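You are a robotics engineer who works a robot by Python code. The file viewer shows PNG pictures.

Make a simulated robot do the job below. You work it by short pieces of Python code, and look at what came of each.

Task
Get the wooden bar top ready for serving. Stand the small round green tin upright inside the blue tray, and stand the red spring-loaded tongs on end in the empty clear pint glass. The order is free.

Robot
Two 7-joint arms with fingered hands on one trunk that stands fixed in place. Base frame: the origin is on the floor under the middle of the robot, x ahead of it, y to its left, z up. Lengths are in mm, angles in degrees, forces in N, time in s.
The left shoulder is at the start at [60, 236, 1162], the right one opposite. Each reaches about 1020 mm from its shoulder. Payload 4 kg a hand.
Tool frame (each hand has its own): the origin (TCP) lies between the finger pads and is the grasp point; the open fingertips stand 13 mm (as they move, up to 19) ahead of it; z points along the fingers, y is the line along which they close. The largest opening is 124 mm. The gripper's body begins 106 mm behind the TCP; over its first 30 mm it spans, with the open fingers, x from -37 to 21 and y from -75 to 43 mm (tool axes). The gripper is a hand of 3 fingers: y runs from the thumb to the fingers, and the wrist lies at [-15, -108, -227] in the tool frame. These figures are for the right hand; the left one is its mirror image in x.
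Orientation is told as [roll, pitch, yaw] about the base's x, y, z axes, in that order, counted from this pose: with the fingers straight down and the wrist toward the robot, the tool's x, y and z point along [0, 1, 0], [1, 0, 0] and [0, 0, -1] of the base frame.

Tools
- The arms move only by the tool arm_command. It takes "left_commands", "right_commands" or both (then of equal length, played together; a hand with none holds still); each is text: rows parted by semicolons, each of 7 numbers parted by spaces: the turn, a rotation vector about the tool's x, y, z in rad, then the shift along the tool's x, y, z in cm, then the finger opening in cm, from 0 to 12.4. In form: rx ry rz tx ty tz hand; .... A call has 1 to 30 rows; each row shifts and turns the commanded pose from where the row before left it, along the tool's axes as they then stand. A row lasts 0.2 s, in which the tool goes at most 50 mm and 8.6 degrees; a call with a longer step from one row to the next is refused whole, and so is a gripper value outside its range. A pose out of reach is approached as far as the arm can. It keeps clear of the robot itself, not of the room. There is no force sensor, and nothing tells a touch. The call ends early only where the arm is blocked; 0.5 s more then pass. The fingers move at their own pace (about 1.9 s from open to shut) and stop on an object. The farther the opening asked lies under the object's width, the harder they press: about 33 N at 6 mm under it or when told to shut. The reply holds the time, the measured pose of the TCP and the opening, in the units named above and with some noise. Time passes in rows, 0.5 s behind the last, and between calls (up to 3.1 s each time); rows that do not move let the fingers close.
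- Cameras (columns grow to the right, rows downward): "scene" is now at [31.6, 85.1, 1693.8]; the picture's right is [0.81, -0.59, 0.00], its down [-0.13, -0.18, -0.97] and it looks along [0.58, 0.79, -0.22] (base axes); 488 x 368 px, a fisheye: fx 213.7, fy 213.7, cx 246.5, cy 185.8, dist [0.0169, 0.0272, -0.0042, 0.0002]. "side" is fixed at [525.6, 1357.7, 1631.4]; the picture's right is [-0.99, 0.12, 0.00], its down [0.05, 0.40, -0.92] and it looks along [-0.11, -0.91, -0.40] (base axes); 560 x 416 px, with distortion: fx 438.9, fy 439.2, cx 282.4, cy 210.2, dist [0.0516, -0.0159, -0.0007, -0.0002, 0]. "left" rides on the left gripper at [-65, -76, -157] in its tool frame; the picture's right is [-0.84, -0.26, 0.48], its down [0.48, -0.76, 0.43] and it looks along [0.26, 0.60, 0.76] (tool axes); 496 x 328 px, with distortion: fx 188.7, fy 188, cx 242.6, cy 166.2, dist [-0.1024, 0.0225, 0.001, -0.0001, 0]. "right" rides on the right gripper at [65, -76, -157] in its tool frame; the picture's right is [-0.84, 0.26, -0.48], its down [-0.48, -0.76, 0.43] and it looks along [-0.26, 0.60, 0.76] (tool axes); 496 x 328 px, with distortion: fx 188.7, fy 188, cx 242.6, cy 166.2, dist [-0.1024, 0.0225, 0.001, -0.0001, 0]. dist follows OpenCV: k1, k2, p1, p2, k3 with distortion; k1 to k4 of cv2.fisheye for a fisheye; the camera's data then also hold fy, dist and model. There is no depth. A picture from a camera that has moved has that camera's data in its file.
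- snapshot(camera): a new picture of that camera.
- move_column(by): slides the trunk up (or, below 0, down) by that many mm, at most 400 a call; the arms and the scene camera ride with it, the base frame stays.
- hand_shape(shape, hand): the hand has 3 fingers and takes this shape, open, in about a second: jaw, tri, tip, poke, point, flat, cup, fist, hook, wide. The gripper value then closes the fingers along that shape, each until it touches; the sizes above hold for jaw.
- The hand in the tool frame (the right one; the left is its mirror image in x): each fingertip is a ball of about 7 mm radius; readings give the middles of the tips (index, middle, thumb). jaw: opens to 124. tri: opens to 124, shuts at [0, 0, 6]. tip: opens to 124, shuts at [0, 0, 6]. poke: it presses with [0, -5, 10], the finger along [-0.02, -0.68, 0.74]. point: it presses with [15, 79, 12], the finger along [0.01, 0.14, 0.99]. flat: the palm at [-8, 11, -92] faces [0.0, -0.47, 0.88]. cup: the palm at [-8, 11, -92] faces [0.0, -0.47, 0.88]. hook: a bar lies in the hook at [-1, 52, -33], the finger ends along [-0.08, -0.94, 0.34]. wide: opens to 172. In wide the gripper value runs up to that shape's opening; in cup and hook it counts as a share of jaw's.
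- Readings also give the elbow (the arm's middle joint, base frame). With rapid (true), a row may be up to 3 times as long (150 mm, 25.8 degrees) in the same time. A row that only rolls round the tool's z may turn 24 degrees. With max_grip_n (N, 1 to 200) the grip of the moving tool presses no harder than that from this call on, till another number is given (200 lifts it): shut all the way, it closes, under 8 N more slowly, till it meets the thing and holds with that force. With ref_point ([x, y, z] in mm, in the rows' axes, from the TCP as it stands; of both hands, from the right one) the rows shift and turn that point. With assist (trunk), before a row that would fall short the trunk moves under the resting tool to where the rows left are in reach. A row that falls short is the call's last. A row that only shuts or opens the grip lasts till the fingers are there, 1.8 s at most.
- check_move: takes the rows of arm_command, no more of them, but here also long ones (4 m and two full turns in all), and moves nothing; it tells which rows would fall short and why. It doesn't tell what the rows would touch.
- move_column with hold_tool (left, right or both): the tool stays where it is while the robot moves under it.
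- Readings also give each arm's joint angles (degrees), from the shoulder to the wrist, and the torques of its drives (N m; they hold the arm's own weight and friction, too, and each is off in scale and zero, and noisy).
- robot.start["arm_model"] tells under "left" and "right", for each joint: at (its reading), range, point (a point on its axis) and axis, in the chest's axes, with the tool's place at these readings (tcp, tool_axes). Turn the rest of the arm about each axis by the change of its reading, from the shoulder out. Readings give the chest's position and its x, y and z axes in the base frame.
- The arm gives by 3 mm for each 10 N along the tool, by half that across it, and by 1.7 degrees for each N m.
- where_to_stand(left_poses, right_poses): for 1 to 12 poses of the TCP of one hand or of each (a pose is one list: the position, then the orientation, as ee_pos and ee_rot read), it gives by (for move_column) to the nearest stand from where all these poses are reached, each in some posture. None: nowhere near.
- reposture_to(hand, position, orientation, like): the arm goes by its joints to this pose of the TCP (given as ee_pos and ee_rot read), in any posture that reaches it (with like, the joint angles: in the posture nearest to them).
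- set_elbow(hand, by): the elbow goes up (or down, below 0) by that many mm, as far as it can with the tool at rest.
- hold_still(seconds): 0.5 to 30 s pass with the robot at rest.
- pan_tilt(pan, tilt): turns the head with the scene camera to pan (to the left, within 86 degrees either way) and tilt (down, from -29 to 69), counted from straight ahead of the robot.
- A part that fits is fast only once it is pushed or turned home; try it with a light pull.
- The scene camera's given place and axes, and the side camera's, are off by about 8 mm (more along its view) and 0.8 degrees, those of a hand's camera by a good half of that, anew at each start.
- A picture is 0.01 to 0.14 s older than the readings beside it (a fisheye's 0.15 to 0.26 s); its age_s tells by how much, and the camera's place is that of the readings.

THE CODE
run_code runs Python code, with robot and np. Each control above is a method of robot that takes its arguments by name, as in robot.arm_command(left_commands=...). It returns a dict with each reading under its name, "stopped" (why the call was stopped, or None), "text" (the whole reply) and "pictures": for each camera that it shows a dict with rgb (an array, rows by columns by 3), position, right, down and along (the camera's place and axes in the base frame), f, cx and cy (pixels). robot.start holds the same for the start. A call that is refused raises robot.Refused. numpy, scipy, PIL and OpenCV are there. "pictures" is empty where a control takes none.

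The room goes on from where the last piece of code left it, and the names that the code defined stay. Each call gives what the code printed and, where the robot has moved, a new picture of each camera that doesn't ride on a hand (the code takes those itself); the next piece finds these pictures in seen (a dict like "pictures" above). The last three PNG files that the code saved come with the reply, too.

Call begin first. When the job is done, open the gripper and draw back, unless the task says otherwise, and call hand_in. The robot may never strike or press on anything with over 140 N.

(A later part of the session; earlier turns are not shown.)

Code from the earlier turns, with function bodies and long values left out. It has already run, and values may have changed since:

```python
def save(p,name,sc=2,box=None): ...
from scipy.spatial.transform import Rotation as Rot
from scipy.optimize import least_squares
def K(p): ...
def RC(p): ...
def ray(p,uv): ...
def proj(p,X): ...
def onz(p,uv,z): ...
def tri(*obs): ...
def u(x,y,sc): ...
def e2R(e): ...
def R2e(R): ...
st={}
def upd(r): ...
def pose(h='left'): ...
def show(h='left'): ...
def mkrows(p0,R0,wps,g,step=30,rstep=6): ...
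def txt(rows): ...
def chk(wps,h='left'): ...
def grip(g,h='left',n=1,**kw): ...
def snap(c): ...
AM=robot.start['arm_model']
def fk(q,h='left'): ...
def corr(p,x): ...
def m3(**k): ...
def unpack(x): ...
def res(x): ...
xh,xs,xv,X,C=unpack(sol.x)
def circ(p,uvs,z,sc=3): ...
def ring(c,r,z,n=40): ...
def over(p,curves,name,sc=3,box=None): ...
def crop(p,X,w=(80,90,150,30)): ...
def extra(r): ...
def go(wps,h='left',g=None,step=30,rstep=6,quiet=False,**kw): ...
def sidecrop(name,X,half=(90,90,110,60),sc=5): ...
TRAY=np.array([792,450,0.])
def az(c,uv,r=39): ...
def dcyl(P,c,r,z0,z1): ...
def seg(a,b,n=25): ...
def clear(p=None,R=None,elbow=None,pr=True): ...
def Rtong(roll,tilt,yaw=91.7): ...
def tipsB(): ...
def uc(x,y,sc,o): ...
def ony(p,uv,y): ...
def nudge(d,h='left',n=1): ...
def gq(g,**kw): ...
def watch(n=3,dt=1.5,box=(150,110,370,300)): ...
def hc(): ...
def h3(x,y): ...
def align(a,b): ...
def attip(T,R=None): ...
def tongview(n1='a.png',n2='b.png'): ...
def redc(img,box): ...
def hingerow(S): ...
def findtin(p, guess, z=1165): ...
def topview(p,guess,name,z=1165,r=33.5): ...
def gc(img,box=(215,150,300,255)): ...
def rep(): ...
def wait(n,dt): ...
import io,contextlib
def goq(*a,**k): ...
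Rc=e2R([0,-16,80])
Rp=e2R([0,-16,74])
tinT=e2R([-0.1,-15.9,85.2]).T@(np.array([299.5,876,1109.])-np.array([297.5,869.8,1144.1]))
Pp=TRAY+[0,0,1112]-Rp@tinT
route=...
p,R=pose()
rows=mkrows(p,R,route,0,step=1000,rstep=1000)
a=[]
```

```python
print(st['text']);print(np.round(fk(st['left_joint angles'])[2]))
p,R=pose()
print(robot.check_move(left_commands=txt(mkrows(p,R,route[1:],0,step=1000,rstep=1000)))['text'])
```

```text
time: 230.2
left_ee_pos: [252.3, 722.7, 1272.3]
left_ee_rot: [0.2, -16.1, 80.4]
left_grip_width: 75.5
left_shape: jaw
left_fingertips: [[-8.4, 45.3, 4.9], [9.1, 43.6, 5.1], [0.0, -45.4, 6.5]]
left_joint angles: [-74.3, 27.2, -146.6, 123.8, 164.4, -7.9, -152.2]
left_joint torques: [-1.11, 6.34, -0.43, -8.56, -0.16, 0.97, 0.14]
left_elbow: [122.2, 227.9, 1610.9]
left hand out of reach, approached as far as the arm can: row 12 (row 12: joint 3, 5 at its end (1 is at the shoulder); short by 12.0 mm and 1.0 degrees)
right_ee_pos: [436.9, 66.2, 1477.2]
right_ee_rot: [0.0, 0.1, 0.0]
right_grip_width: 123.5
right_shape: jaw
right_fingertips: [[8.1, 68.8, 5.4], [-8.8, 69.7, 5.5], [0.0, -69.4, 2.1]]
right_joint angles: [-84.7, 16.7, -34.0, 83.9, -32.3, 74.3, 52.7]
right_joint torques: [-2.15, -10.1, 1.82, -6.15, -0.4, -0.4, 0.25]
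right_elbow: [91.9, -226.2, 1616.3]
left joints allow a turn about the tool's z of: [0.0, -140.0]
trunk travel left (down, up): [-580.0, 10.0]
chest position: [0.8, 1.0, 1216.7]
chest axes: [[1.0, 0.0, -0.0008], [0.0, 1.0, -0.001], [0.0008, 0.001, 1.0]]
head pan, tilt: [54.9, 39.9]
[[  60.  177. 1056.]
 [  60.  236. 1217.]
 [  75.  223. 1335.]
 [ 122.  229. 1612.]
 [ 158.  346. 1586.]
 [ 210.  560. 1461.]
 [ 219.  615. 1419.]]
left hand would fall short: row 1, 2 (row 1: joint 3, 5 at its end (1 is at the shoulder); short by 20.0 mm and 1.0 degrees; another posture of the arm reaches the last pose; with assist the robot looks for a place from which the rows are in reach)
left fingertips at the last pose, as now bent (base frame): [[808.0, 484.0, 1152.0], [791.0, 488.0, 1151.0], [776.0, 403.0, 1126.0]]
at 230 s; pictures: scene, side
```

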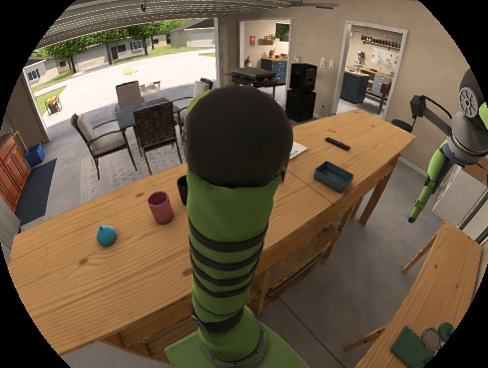

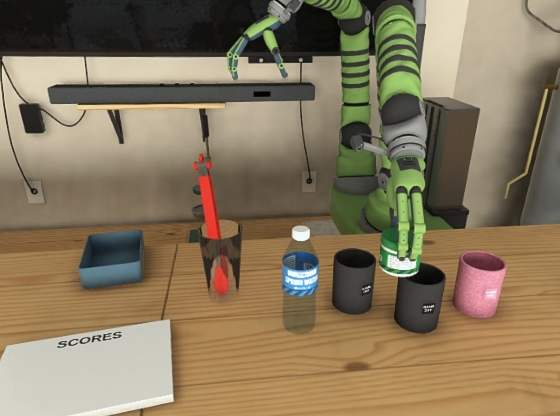

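```python
def ck(route,step=35,rstep=6):
    p,R=pose();rows=mkrows(p,R,route,0,step,rstep)
    t=robot.check_move(left_commands=txt(rows[:30]))['text'].split('\n')[0];print(len(rows),t[:260])
for yw in (70,90,100,110):
    Ry=e2R([0,-16,yw]);print(yw)
    ck([([252,722,1272],Ry),([260,540,1272],Ry),([430,430,1240],Ry)])
    ck([([300,700,1272],Ry),([340,540,1272],Ry),([430,430,1240],Ry)])
# null space of the present pose
lo,hi=np.array(AM['left']['range']).T
def ik(p,R,q0,fix=None):
    def f(q):
        P,Rr,pts=fk(q);r=[(P-p),Rot.from_matrix(Rr.T@R).as_rotvec()*300,(q-q0)*0.01]
        if fix is not None: r.append([(q[fix[0]]-fix[1])*5])
        return np.concatenate(r)
    s=least_squares(f,np.clip(q0,lo+.01,hi-.01),bounds=(lo,hi));return s.x,np.linalg.norm(s.fun[:6])
p,R=pose();q=np.array(st['left_joint angles'])
for q3 in (-146,-135,-120,-100,-80,-60):
    q,e=ik(p,R,q,(2,q3));print(q,round(e,1),fk(q)[2][3])
```

```text
70
14 left hand would fall short: row 1, 2 (row 1: joint 3, 5 at its end (1 is at the shoulder); short by 1.0 mm and 5.0 degrees; another posture of the arm reaches the last pose; with assist the robot looks for a place from which the rows are in reach)
12 left hand would fall short: row 2 (row 2: joint 3, 5 at its end (1 is at the shoulder); short by 25.0 mm and 6.0 degrees; another posture of the arm reaches the last pose; with assist the robot looks for a place from which the rows are in reach)
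90
14 every row is in reach
12 every row is in reach
100
16 every row is in reach
14 every row is in reach
110
17 every row is in reach
15 every row is in reach
[ -73.8   27.  -146.   123.6  164.    -7.9 -151.7] 0.5 [ 123.6  231.  1611.6]
[ -63.9   28.9 -136.9  123.   164.    -7.2 -148.1] 20.3 [ 157.8  229.3 1604.6]
[ -51.9   30.8 -125.7  120.9  164.    -7.  -143.9] 49.5 [ 198.9  238.7 1591.9]
[ -39.5   25.4 -110.6  112.   150.4  -14.2 -130.8] 95.5 [ 205.9  292.4 1584.9]
[-39.5 -25.4 -69.4 112.   82.1 -65.2 -94. ] 95.5 [ -38.4  481.6 1516. ]
[-35.7 -43.1 -53.5 121.   74.3 -76.7 -97.4] 34.7 [-128.   504.1 1445.2]
at 230 s; pictures: scene, side
```

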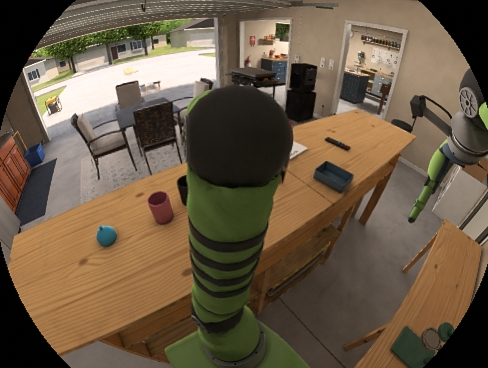

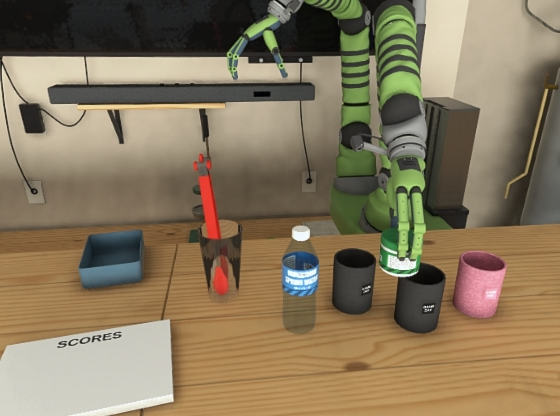

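```python
Ry=e2R([0,-16,100])
route2=[([254,718,1272],Ry),([275,630,1272],Ry),([310,530,1268],Ry),([430,430,1235],e2R([0,-16,92]))]
ck(route2+[([640,420,1225],e2R([0,-16,78])),([Pp[0],Pp[1],1225],Rp),(Pp,Rp)],step=48,rstep=8)
a=[]
for w in route2:
    goq([w],step=11,rstep=2);a.append(rep());print('   ',st['left_ee_pos'],st['left_joint angles'],st['left_elbow']);clear()
    if st['left_grip_width']<68: print('LOST');break
save(np.hstack(a),'a.png',2.8)
```

```text
23 every row is in reach
232.6 w 75.5 [[-8.4, 45.3, 4.9], [8.6, 44.0, 6.9], [0.0, -45.3, 5.9]] z 1270.7 green [253.3, 191.6, 2489.4]
    [255.7, 717.9, 1270.7] [-57.5, 34.2, -130.5, 121.2, 149.5, -18.9, -116.9] [189.6, 207.4, 1592.0]
  clear [(82, 'thumb', 'cup2'), (87, 'thumb', 'cup1'), (118, 'cam', 'bottle'), (121, 'thumb', 'bottle')]
235.7 w 75.5 [[-8.4, 45.3, 4.9], [8.6, 44.0, 6.9], [0.0, -45.3, 5.9]] z 1274.4 green [253.6, 191.6, 2506.4]
    [274.7, 629.0, 1274.4] [-72.8, 40.9, -133.8, 128.7, 143.3, -27.3, -105.9] [157.8, 137.2, 1591.9]
  clear [(90, 'thumb', 'cup2'), (135, 'thumb', 'cup1'), (136, 'palm', 'bottle'), (136, 'palm', 'cup2')]
238.2 w 75.5 [[-8.4, 45.3, 4.9], [8.6, 44.0, 6.9], [0.0, -45.3, 5.9]] z 1264.7 green [253.3, 190.7, 2552.0]
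    [309.4, 530.0, 1264.7] [-85.3, 46.9, -127.9, 133.6, 142.5, -38.9, -94.4] [110.3, 78.9, 1582.5]
  clear [(139, 'thumb', 'cup2'), (146, 'palm', 'cup2'), (166, 'cam', 'tongs'), (173, 'palm', 'bottle')]
242.3 w 74.3 [[-8.4, 45.3, 4.9], [8.6, 44.0, 6.9], [0.7, -45.8, 5.6]] z 1235.6 green [253.3, 191.6, 2497.5]
    [430.4, 432.3, 1235.6] [-83.1, 44.1, -103.1, 126.5, 142.8, -47.5, -80.8] [130.8, 88.3, 1580.2]
  clear [(136, 'palm', 'tongs'), (150, 'palm', 'glass'), (178, 'thumb', 'glass'), (179, 'thumb', 'tongs')]
at 242 s; pictures: scene, side, a.png
```

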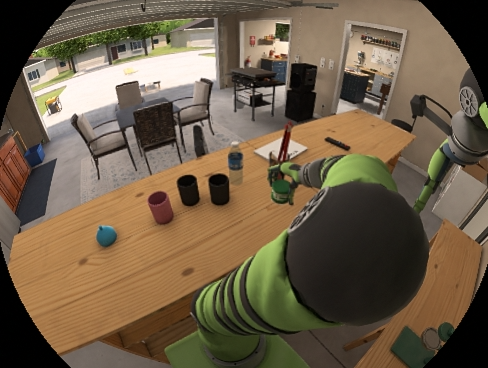

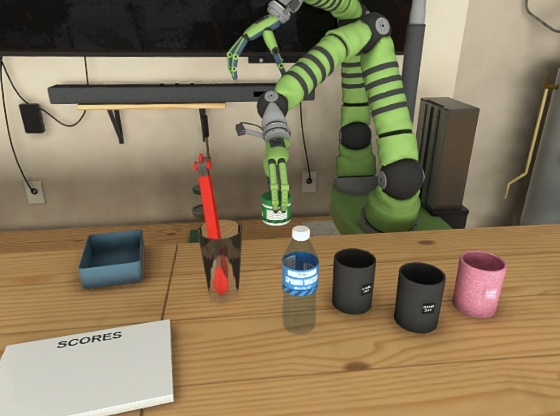

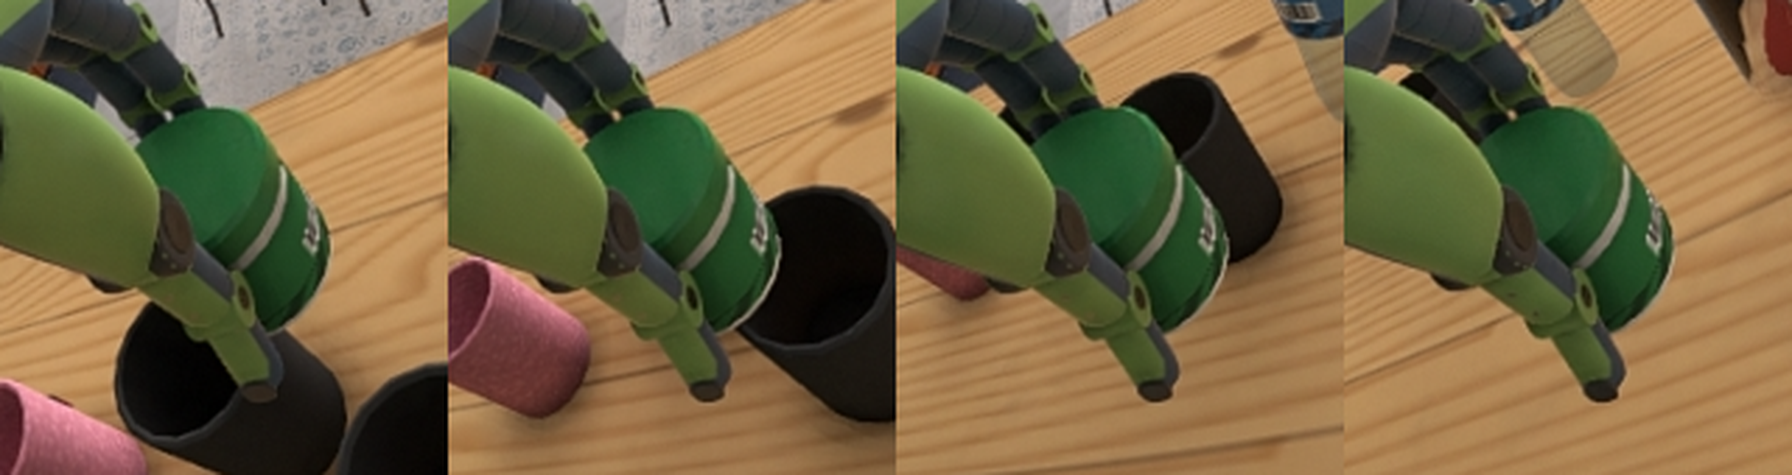

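```python
route3=[([560,425,1222],e2R([0,-16,84])),([680,432,1218],e2R([0,-16,78])),([Pp[0],Pp[1],1215],Rp)]
ck(route3+[(Pp,Rp)])
for w in route3:
    goq([w],step=12,rstep=2);rep();print('   ',st['left_ee_pos'],st['left_joint angles'],st['left_elbow']);clear()
    if st['left_grip_width']<68: print('LOST');break
TR=np.array([[840,535,1160],[862,380,1160],[746,364,1160],[720,520,1160],[840,535,1160.]])
def tinview(n1='a.png',n2='b.png'):
    L=snap('left');S=snap('side');p,R=pose();T=p+R@tinT;print('tin base',T)
    cur=[np.vstack([seg(TR[i],TR[i+1],8) for i in range(4)]),ring(T,33,T[2]),ring(T,33.5,T[2]+56)]
    over(corr(L,xh),cur,n1,4,(130,90,400,328));over(corr(S,xs),cur,n2,6,(50,150,220,310))
tinview()
```

```text
14 every row is in reach
245.0 w 74.8 [[-8.4, 45.3, 4.9], [8.6, 44.0, 6.9], [-0.1, -45.6, 6.1]] z 1221.7 green [253.4, 191.6, 2529.9]
    [559.3, 426.4, 1221.7] [-63.7, 42.9, -82.8, 110.2, 140.9, -47.2, -80.7] [215.6, 118.9, 1565.3]
  clear [(90, 'palm', 'tongs'), (110, 'palm', 'glass'), (145, 'thumb', 'tongs'), (150, 'thumb', 'glass')]
248.3 w 74.8 [[-8.4, 45.3, 4.9], [8.6, 44.0, 6.9], [-0.1, -45.6, 6.1]] z 1220.0 green [253.4, 191.7, 2565.3]
    [680.3, 433.2, 1220.0] [-44.8, 45.5, -67.0, 89.6, 142.5, -49.1, -87.9] [293.0, 158.4, 1530.4]
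  clear [(118, 'palm', 'tongs'), (141, 'palm', 'glass'), (163, 'thumb', 'tongs'), (174, 'thumb', 'glass')]
250.7 w 74.8 [[-8.4, 45.3, 4.9], [8.6, 44.0, 6.9], [0.4, -44.6, 6.6]] z 1213.5 green [253.2, 191.8, 2477.5]
    [789.6, 442.1, 1213.5] [-25.2, 51.0, -49.1, 63.8, 141.0, -56.6, -94.6] [368.4, 208.2, 1467.4]
  clear [(193, 'palm', 'tongs'), (212, 'palm', 'glass'), (214, 'wrist', 'tongs'), (222, 'thumb', 'tongs')]
tin base [ 792.8  447.8 1178.4]
at 251 s; pictures: scene, side, a.png, b.png
```

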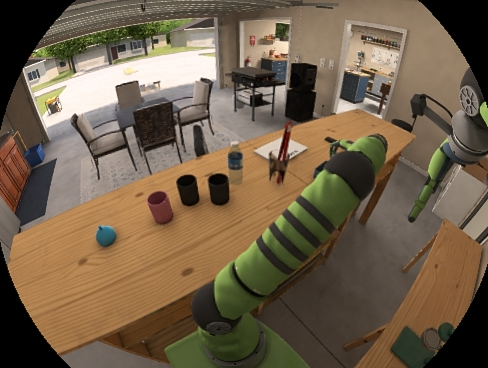

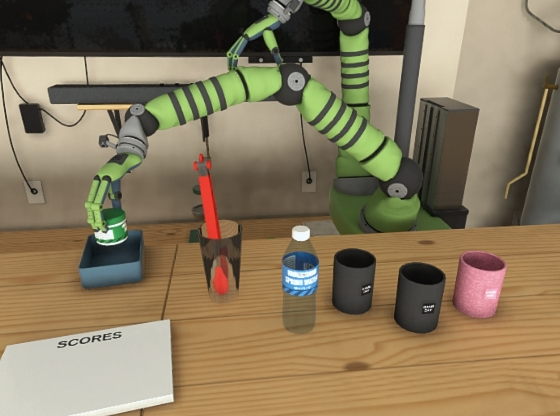

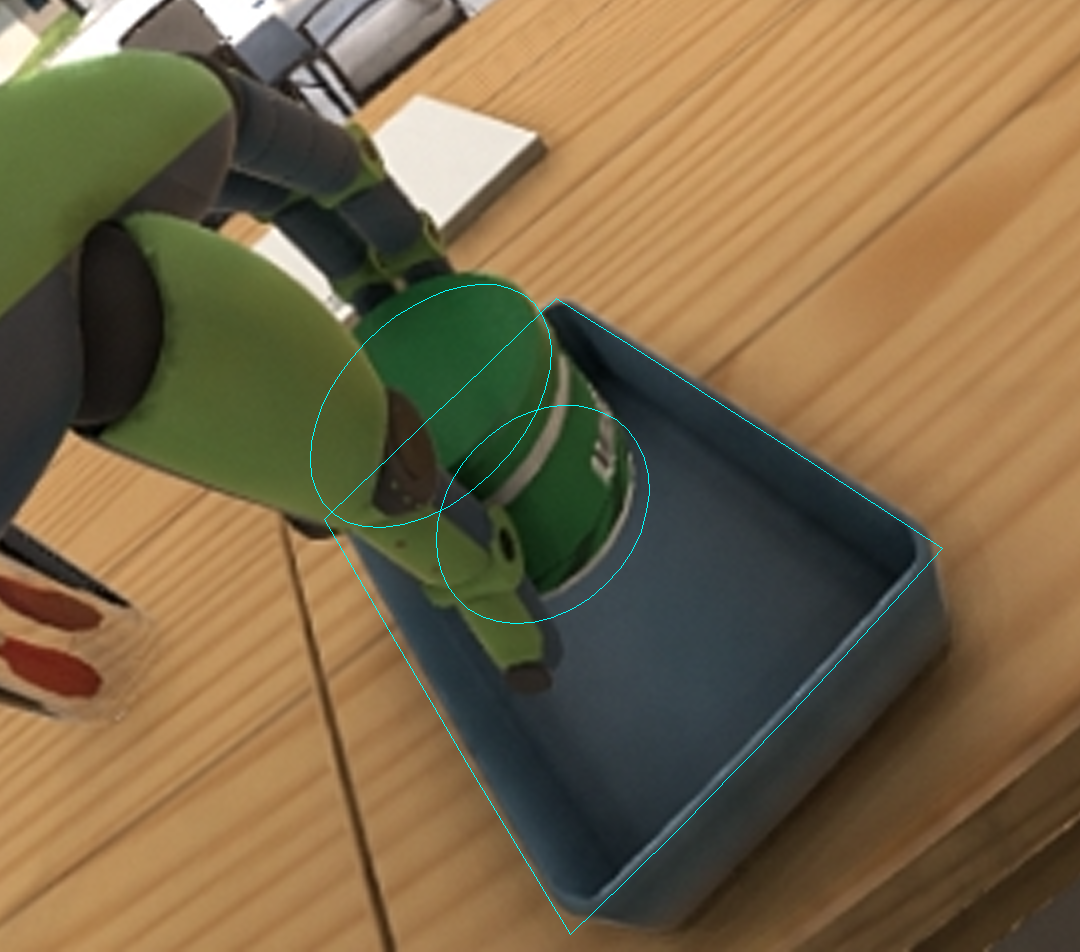

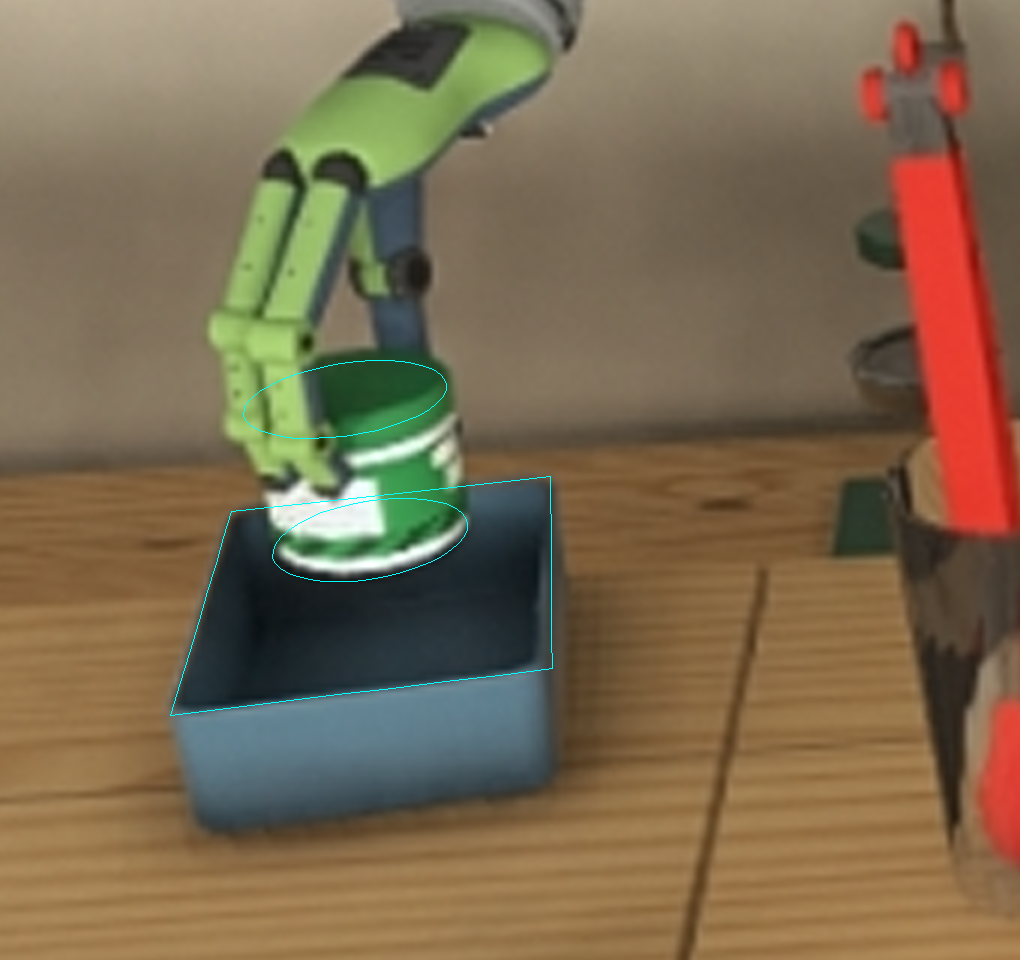

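```python
Pq=Pp+[-1,-2,0]
goq([(Pq+[0,0,30],Rp)],step=8);print(st['left_ee_pos'],st['left_joint torques'])
goq([(Pq+[0,0,8],Rp)],step=6);print(st['left_ee_pos'],st['left_joint torques']);a=[rep()]
t0=np.array(st['left_joint torques'])
for i in range(7):
    nudge([0,0,-2]);d=np.array(st['left_joint torques'])-t0;print('   dtq',np.round(d,2).tolist())
    if np.linalg.norm(d[4:])>0.3: break
a.append(rep());tinview('a.png','b.png')
```

```text
[786.7, 442.1, 1177.3] [-8.88, -24.83, -2.58, -7.7, -0.99, 0.21, 0.12]
[789.1, 443.2, 1155.0] [-8.59, -25.37, -2.13, -7.61, -0.96, 0.13, 0.13]
253.4 w 74.8 [[-8.4, 45.3, 4.9], [8.6, 44.0, 6.9], [0.4, -44.6, 6.6]] z 1155.0 green [253.8, 191.0, 2726.9]
nudge -> [790.6, 444.0, 1153.4] [-0.1, -15.8, 73.9] None
   dtq [0.35, 0.89, -0.23, 0.05, 0.0, 0.02, 0.0]
nudge -> [788.8, 443.5, 1151.7] [-0.3, -15.9, 74.0] None
   dtq [0.02, 0.93, -0.77, -0.37, 0.17, -0.01, -0.08]
nudge -> [789.3, 443.7, 1149.6] [-0.3, -15.8, 73.8] None
   dtq [0.43, 0.97, -0.48, 0.11, 0.01, 0.03, 0.0]
nudge -> [790.0, 442.8, 1148.5] [-0.3, -15.8, 73.8] None
   dtq [0.57, 0.77, -0.39, -0.3, 0.1, -0.04, 0.0]
nudge -> [790.1, 443.0, 1146.6] [-0.4, -15.8, 73.8] None
   dtq [0.18, 1.93, -0.13, 0.89, 0.28, -0.01, -0.05]
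nudge -> [790.0, 441.8, 1145.4] [-0.4, -15.8, 73.8] None
   dtq [1.36, 2.78, 0.63, 1.32, 0.55, -0.15, -0.09]
257.1 w 74.5 [[-8.0, 43.6, 5.5], [8.6, 44.0, 6.9], [1.3, -44.7, 6.2]] z 1145.4 green [253.1, 190.6, 2751.7]
tin base [ 793.3  447.4 1110.3]
at 257 s; pictures: scene, side, a.png, b.png
```

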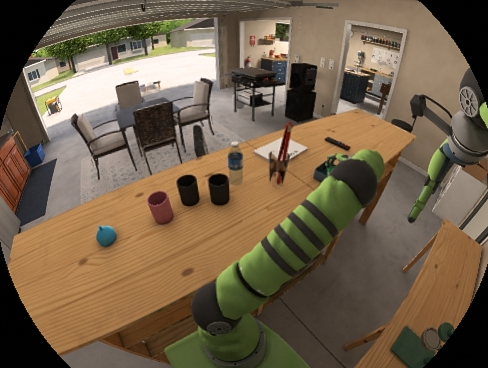

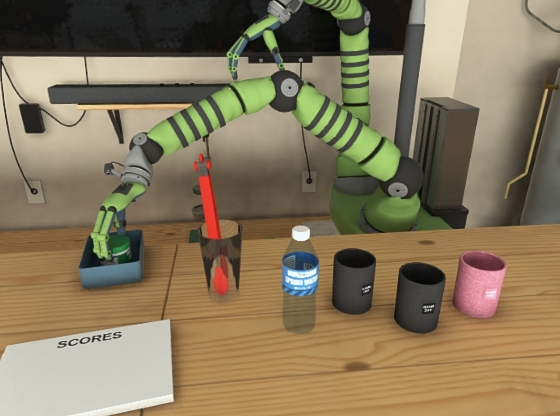

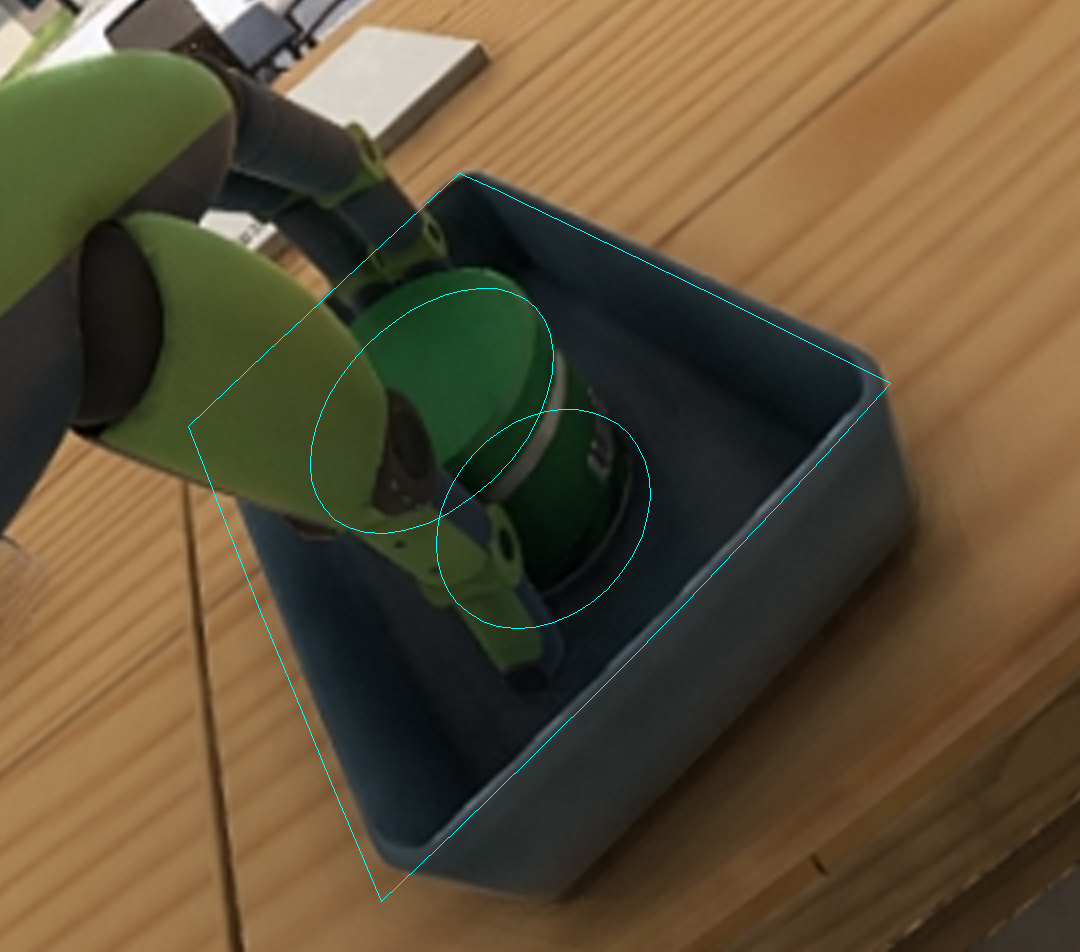

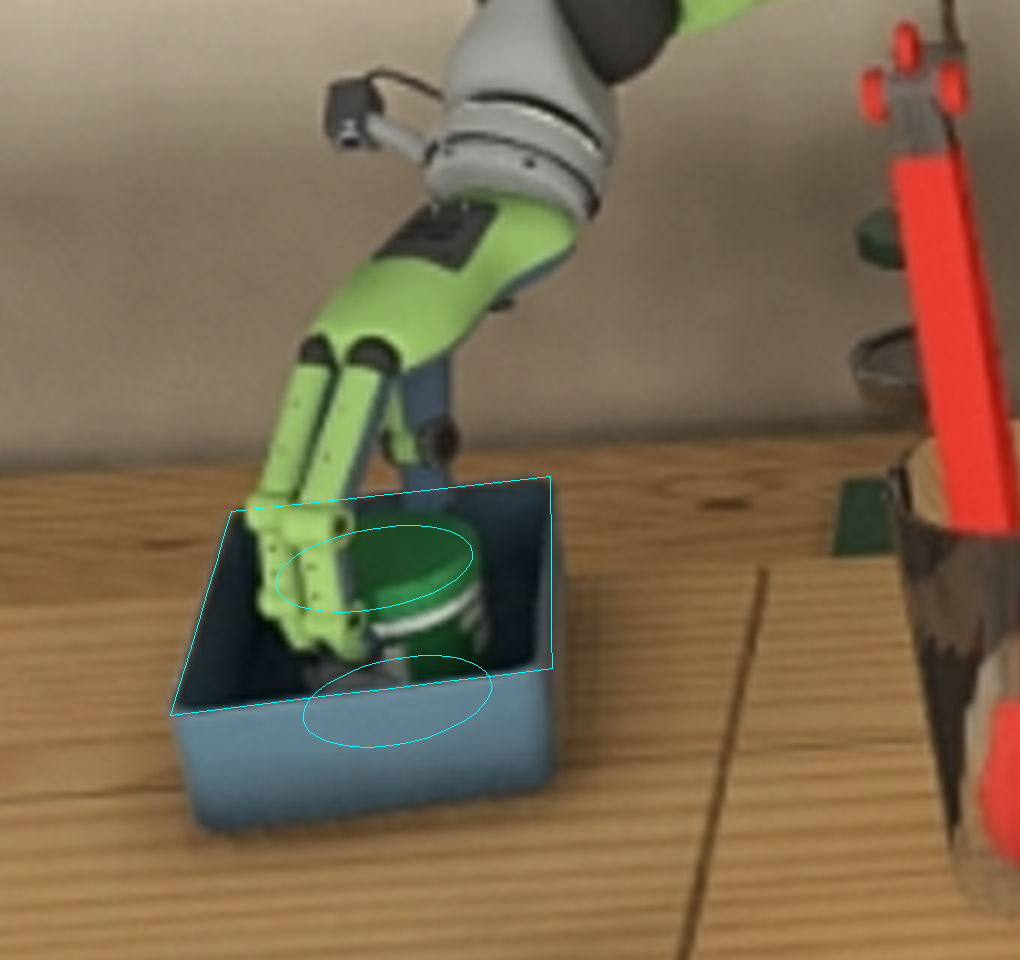

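```python
gq(89);upd(robot.hold_still(seconds=0.6));print(st['left_grip_width'],st['left_fingertips'],st['left_joint torques'])
p,R=pose()
goq([(p+[0,0,25],R)],step=6);goq([(p+[0,0,110],R)],step=15);show()
L20=snap('left');save(L20,'a.png',3);save(snap('side'),'b.png',6,(50,150,270,310))
```

```text
89 w 87.6 [[-7.8, 50.9, 4.6], [9.1, 51.2, 4.9], [0.1, -51.7, 3.9]] [789.4, 442.8, 1143.1] None
87.4 [[-7.8, 50.9, 4.6], [9.1, 51.2, 4.9], [0.1, -51.7, 3.9]] [-8.29, -24.69, -2.51, -7.39, -0.77, 0.07, 0.07]
t 262.2 stop None pos [790.2, 441.4, 1254.0] rot [-0.3, -15.8, 73.8] w 87.4 
  q [-24.7, 48.6, -47.0, 60.4, 140.2, -60.5, -97.8] elbow [359.7, 219.9, 1481.9] chest [2.1, 0.0, 1216.6] 
  tq [-7.53, -23.94, -1.36, -8.16, -0.87, 0.16, 0.04] tips [[-7.8, 50.9, 4.6], [9.1, 51.2, 4.9], [0.1, -51.7, 3.9]]
at 262 s; pictures: scene, side, a.png, b.png
```

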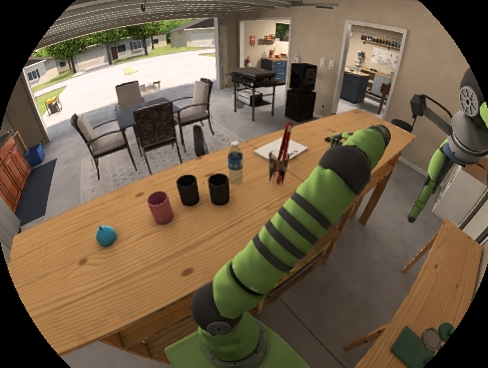

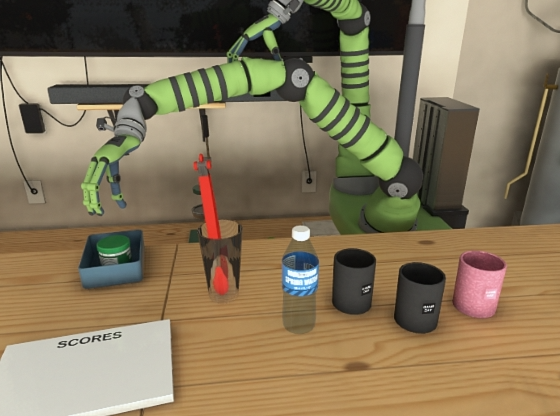

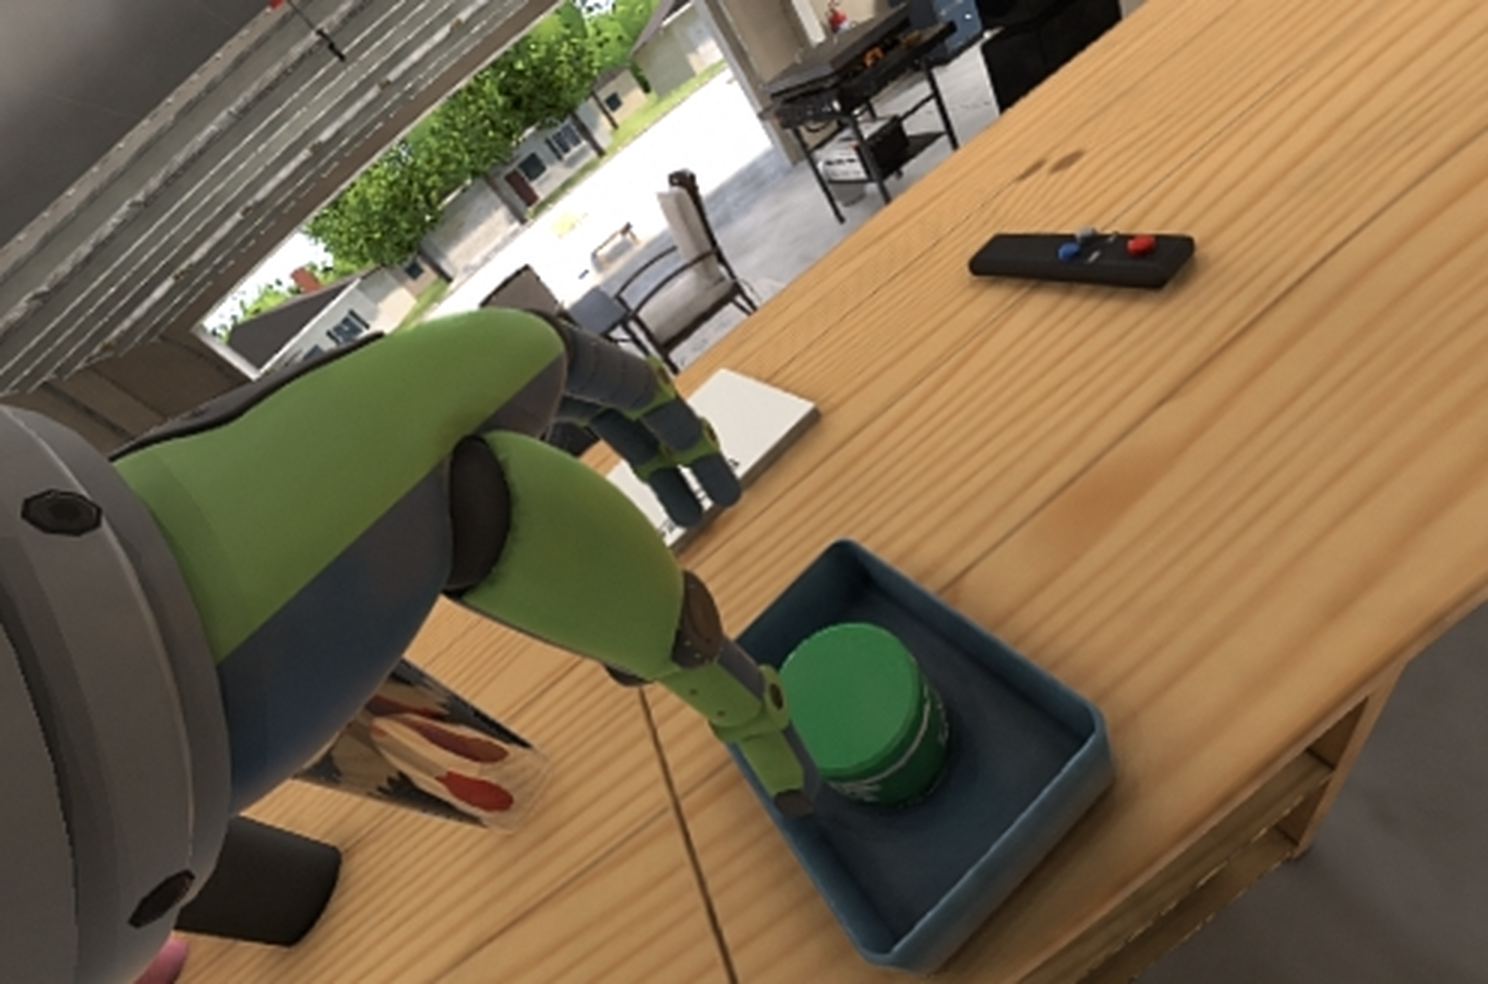

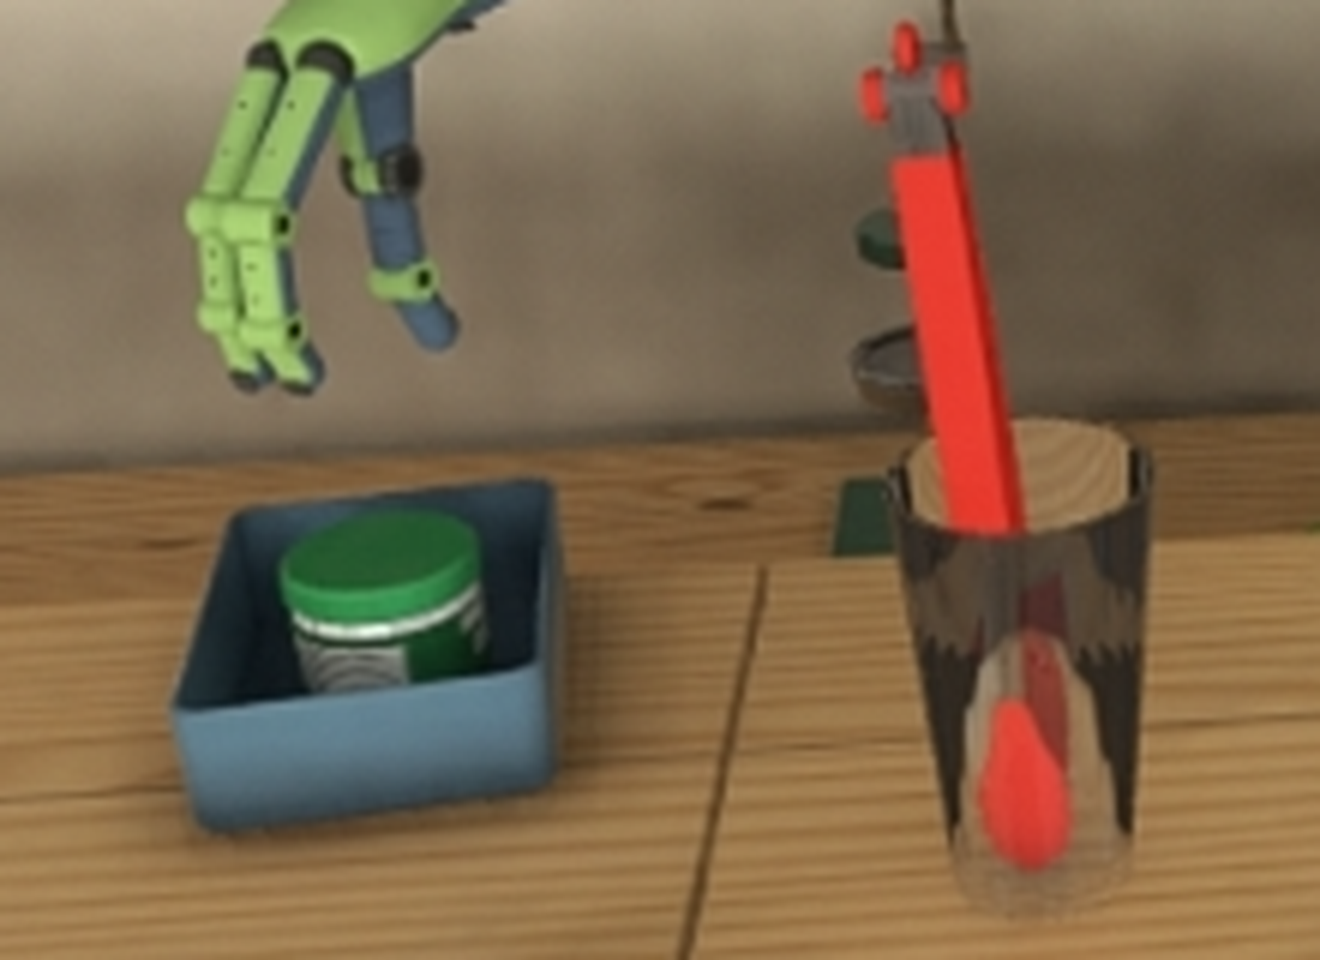

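```python
def hv(y): return np.array([np.cos(np.radians(y)),np.sin(np.radians(y)),0])
C2=np.array([304.3,646,0]);C2o=np.array([299.7,701.5,0]);y0,y1=112,85
Ra,Rb=e2R([0,-16,y0]),e2R([0,-16,y1]);Pa=C2-5.5*hv(y0)+[0,0,1187];Pb=C2o-5.5*hv(y1)+[0,0,1187]
route=[([660,400,1280],e2R([0,-16,80])),([440,410,1290],e2R([0,-16,95])),([340,530,1295],e2R([0,-16,106])),(Pa+[0,0,95],Ra)]
ck(route+[(Pa,Ra),(Pb,Rb),(Pb+[0,0,90],Rb)],step=48,rstep=8.4)
clear(Pa,Ra,np.array([150,150,1590]));clear(Pb,Rb,np.array([150,250,1590]));
```

```text
23 every row is in reach
  clear [(4, 'thumb', 'cup2'), (48, 'palm', 'cup2'), (78, 'palm', 'bottle'), (80, 'cam', 'tongs')]
  clear [(-2, 'thumb', 'cup2'), (49, 'palm', 'cup2'), (57, 'thumb', 'cup1'), (67, 'palm', 'cup1')]
at 262 s; pictures: scene, side
```

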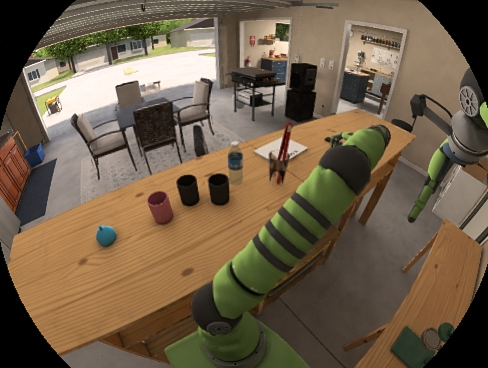

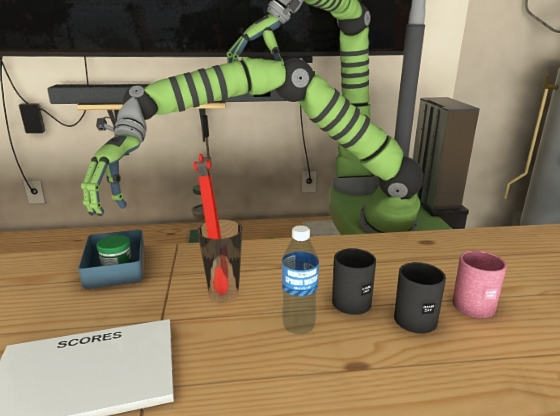

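```python
for w in route:
    goq([w],step=22,rstep=3);print('   ',st['left_ee_pos'],st['left_joint angles'],st['left_elbow']);clear()
gq(108);upd(robot.hold_still(seconds=0.5))
L21=snap('left');over(corr(L21,xh),[ring(C2,39,1210),ring((201.7,710),39,1210)],'a.png')
```

```text
[656.9, 400.3, 1280.8] [-47.1, 35.7, -57.9, 88.2, 132.0, -63.6, -83.0] [255.8, 193.6, 1562.8]
  clear [(136, 'palm', 'tongs'), (184, 'palm', 'glass'), (185, 'thumb', 'tongs'), (203, 'thumb', 'glass')]
    [442.3, 410.3, 1290.2] [-92.3, 8.7, -85.7, 118.4, 117.9, -86.9, -59.1] [94.1, 311.0, 1609.3]
  clear [(145, 'palm', 'tongs'), (188, 'palm', 'glass'), (190, 'thumb', 'tongs'), (202, 'thumb', 'glass')]
    [339.1, 530.4, 1295.2] [-104.1, 25.5, -127.0, 124.3, 123.3, -67.5, -72.7] [53.8, 217.5, 1615.7]
  clear [(132, 'cam', 'tongs'), (162, 'thumb', 'cup2'), (164, 'palm', 'tongs'), (171, 'palm', 'bottle')]
    [306.1, 642.6, 1282.8] [-92.4, 19.9, -131.8, 119.2, 117.6, -59.9, -74.3] [84.6, 264.4, 1615.5]
  clear [(83, 'cam', 'tongs'), (95, 'thumb', 'cup2'), (108, 'thumb', 'bottle'), (111, 'palm', 'bottle')]
108 w 107.8 [[-8.5, 60.9, 5.3], [8.4, 60.6, 5.0], [-0.6, -62.5, 4.2]] [306.0, 642.3, 1282.5] None
at 272 s; pictures: scene, side, a.png
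```

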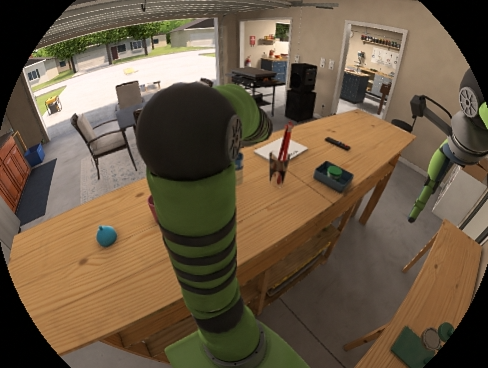

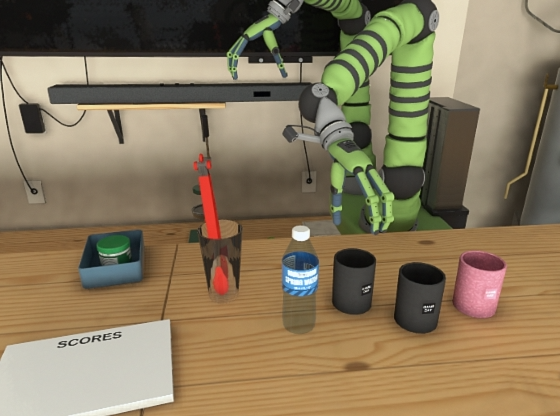

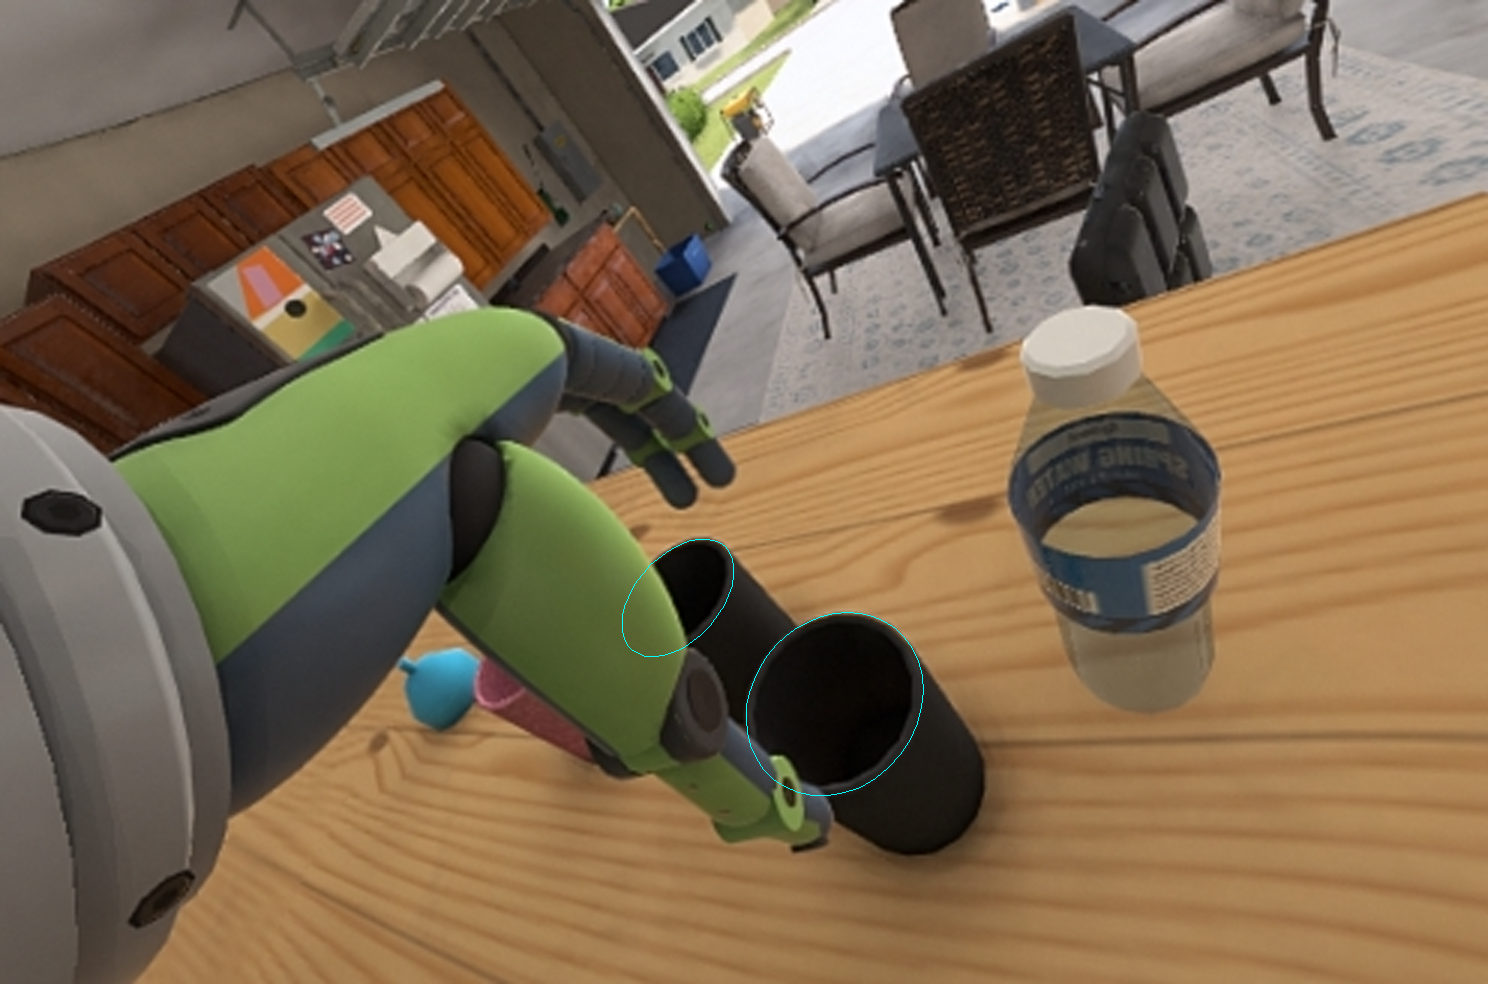

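```python
goq([(Pa+[0,0,45],Ra)],step=14);goq([(Pa+[0,0,14],Ra)],step=8);goq([(Pa,Ra)],step=6);show();clear()
box=(160,110,360,320)
a=[hc()];sd=[crop(snap('side'),C2+[0,0,1180],(70,90,80,60))]
gq(0,max_grip_n=4)
a+=watch(2,1.2,box);sd.append(crop(snap('side'),C2+[0,0,1180],(70,90,80,60)))
save(np.hstack(a),'a.png',2.8);save(np.hstack(sd),'b.png',5)
```

```text
t 276.0 stop None pos [307.5, 641.5, 1186.0] rot [0.4, -16.3, 111.8] w 107.8 
  q [-85.3, 9.4, -121.3, 126.9, 103.9, -61.7, -55.7] elbow [98.1, 333.4, 1603.2] chest [1.0, 1.6, 1215.9] 
  tq [-1.71, 9.32, 2.32, -6.09, -0.84, -0.54, 0.13] tips [[-8.5, 60.9, 5.3], [8.4, 60.6, 5.0], [-0.6, -62.5, 4.2]]
  clear [(3, 'thumb', 'cup2'), (47, 'palm', 'cup2'), (76, 'palm', 'bottle'), (78, 'cam', 'tongs')]
0 w 86.3 [[-8.6, 47.4, 4.2], [9.1, 48.0, 4.5], [-0.2, -51.3, 4.9]] [307.4, 641.5, 1186.1] None
278.8 w 83.8 [[-8.5, 46.2, 3.9], [9.6, 46.0, 4.5], [0.8, -50.0, 5.0]] [307.4, 641.5, 1185.9]
280.0 w 81.0 [[-8.1, 44.5, 4.3], [8.7, 45.4, 3.5], [0.0, -49.1, 5.4]] [307.4, 641.5, 1185.9]
at 280 s; pictures: scene, side, a.png, b.png
```

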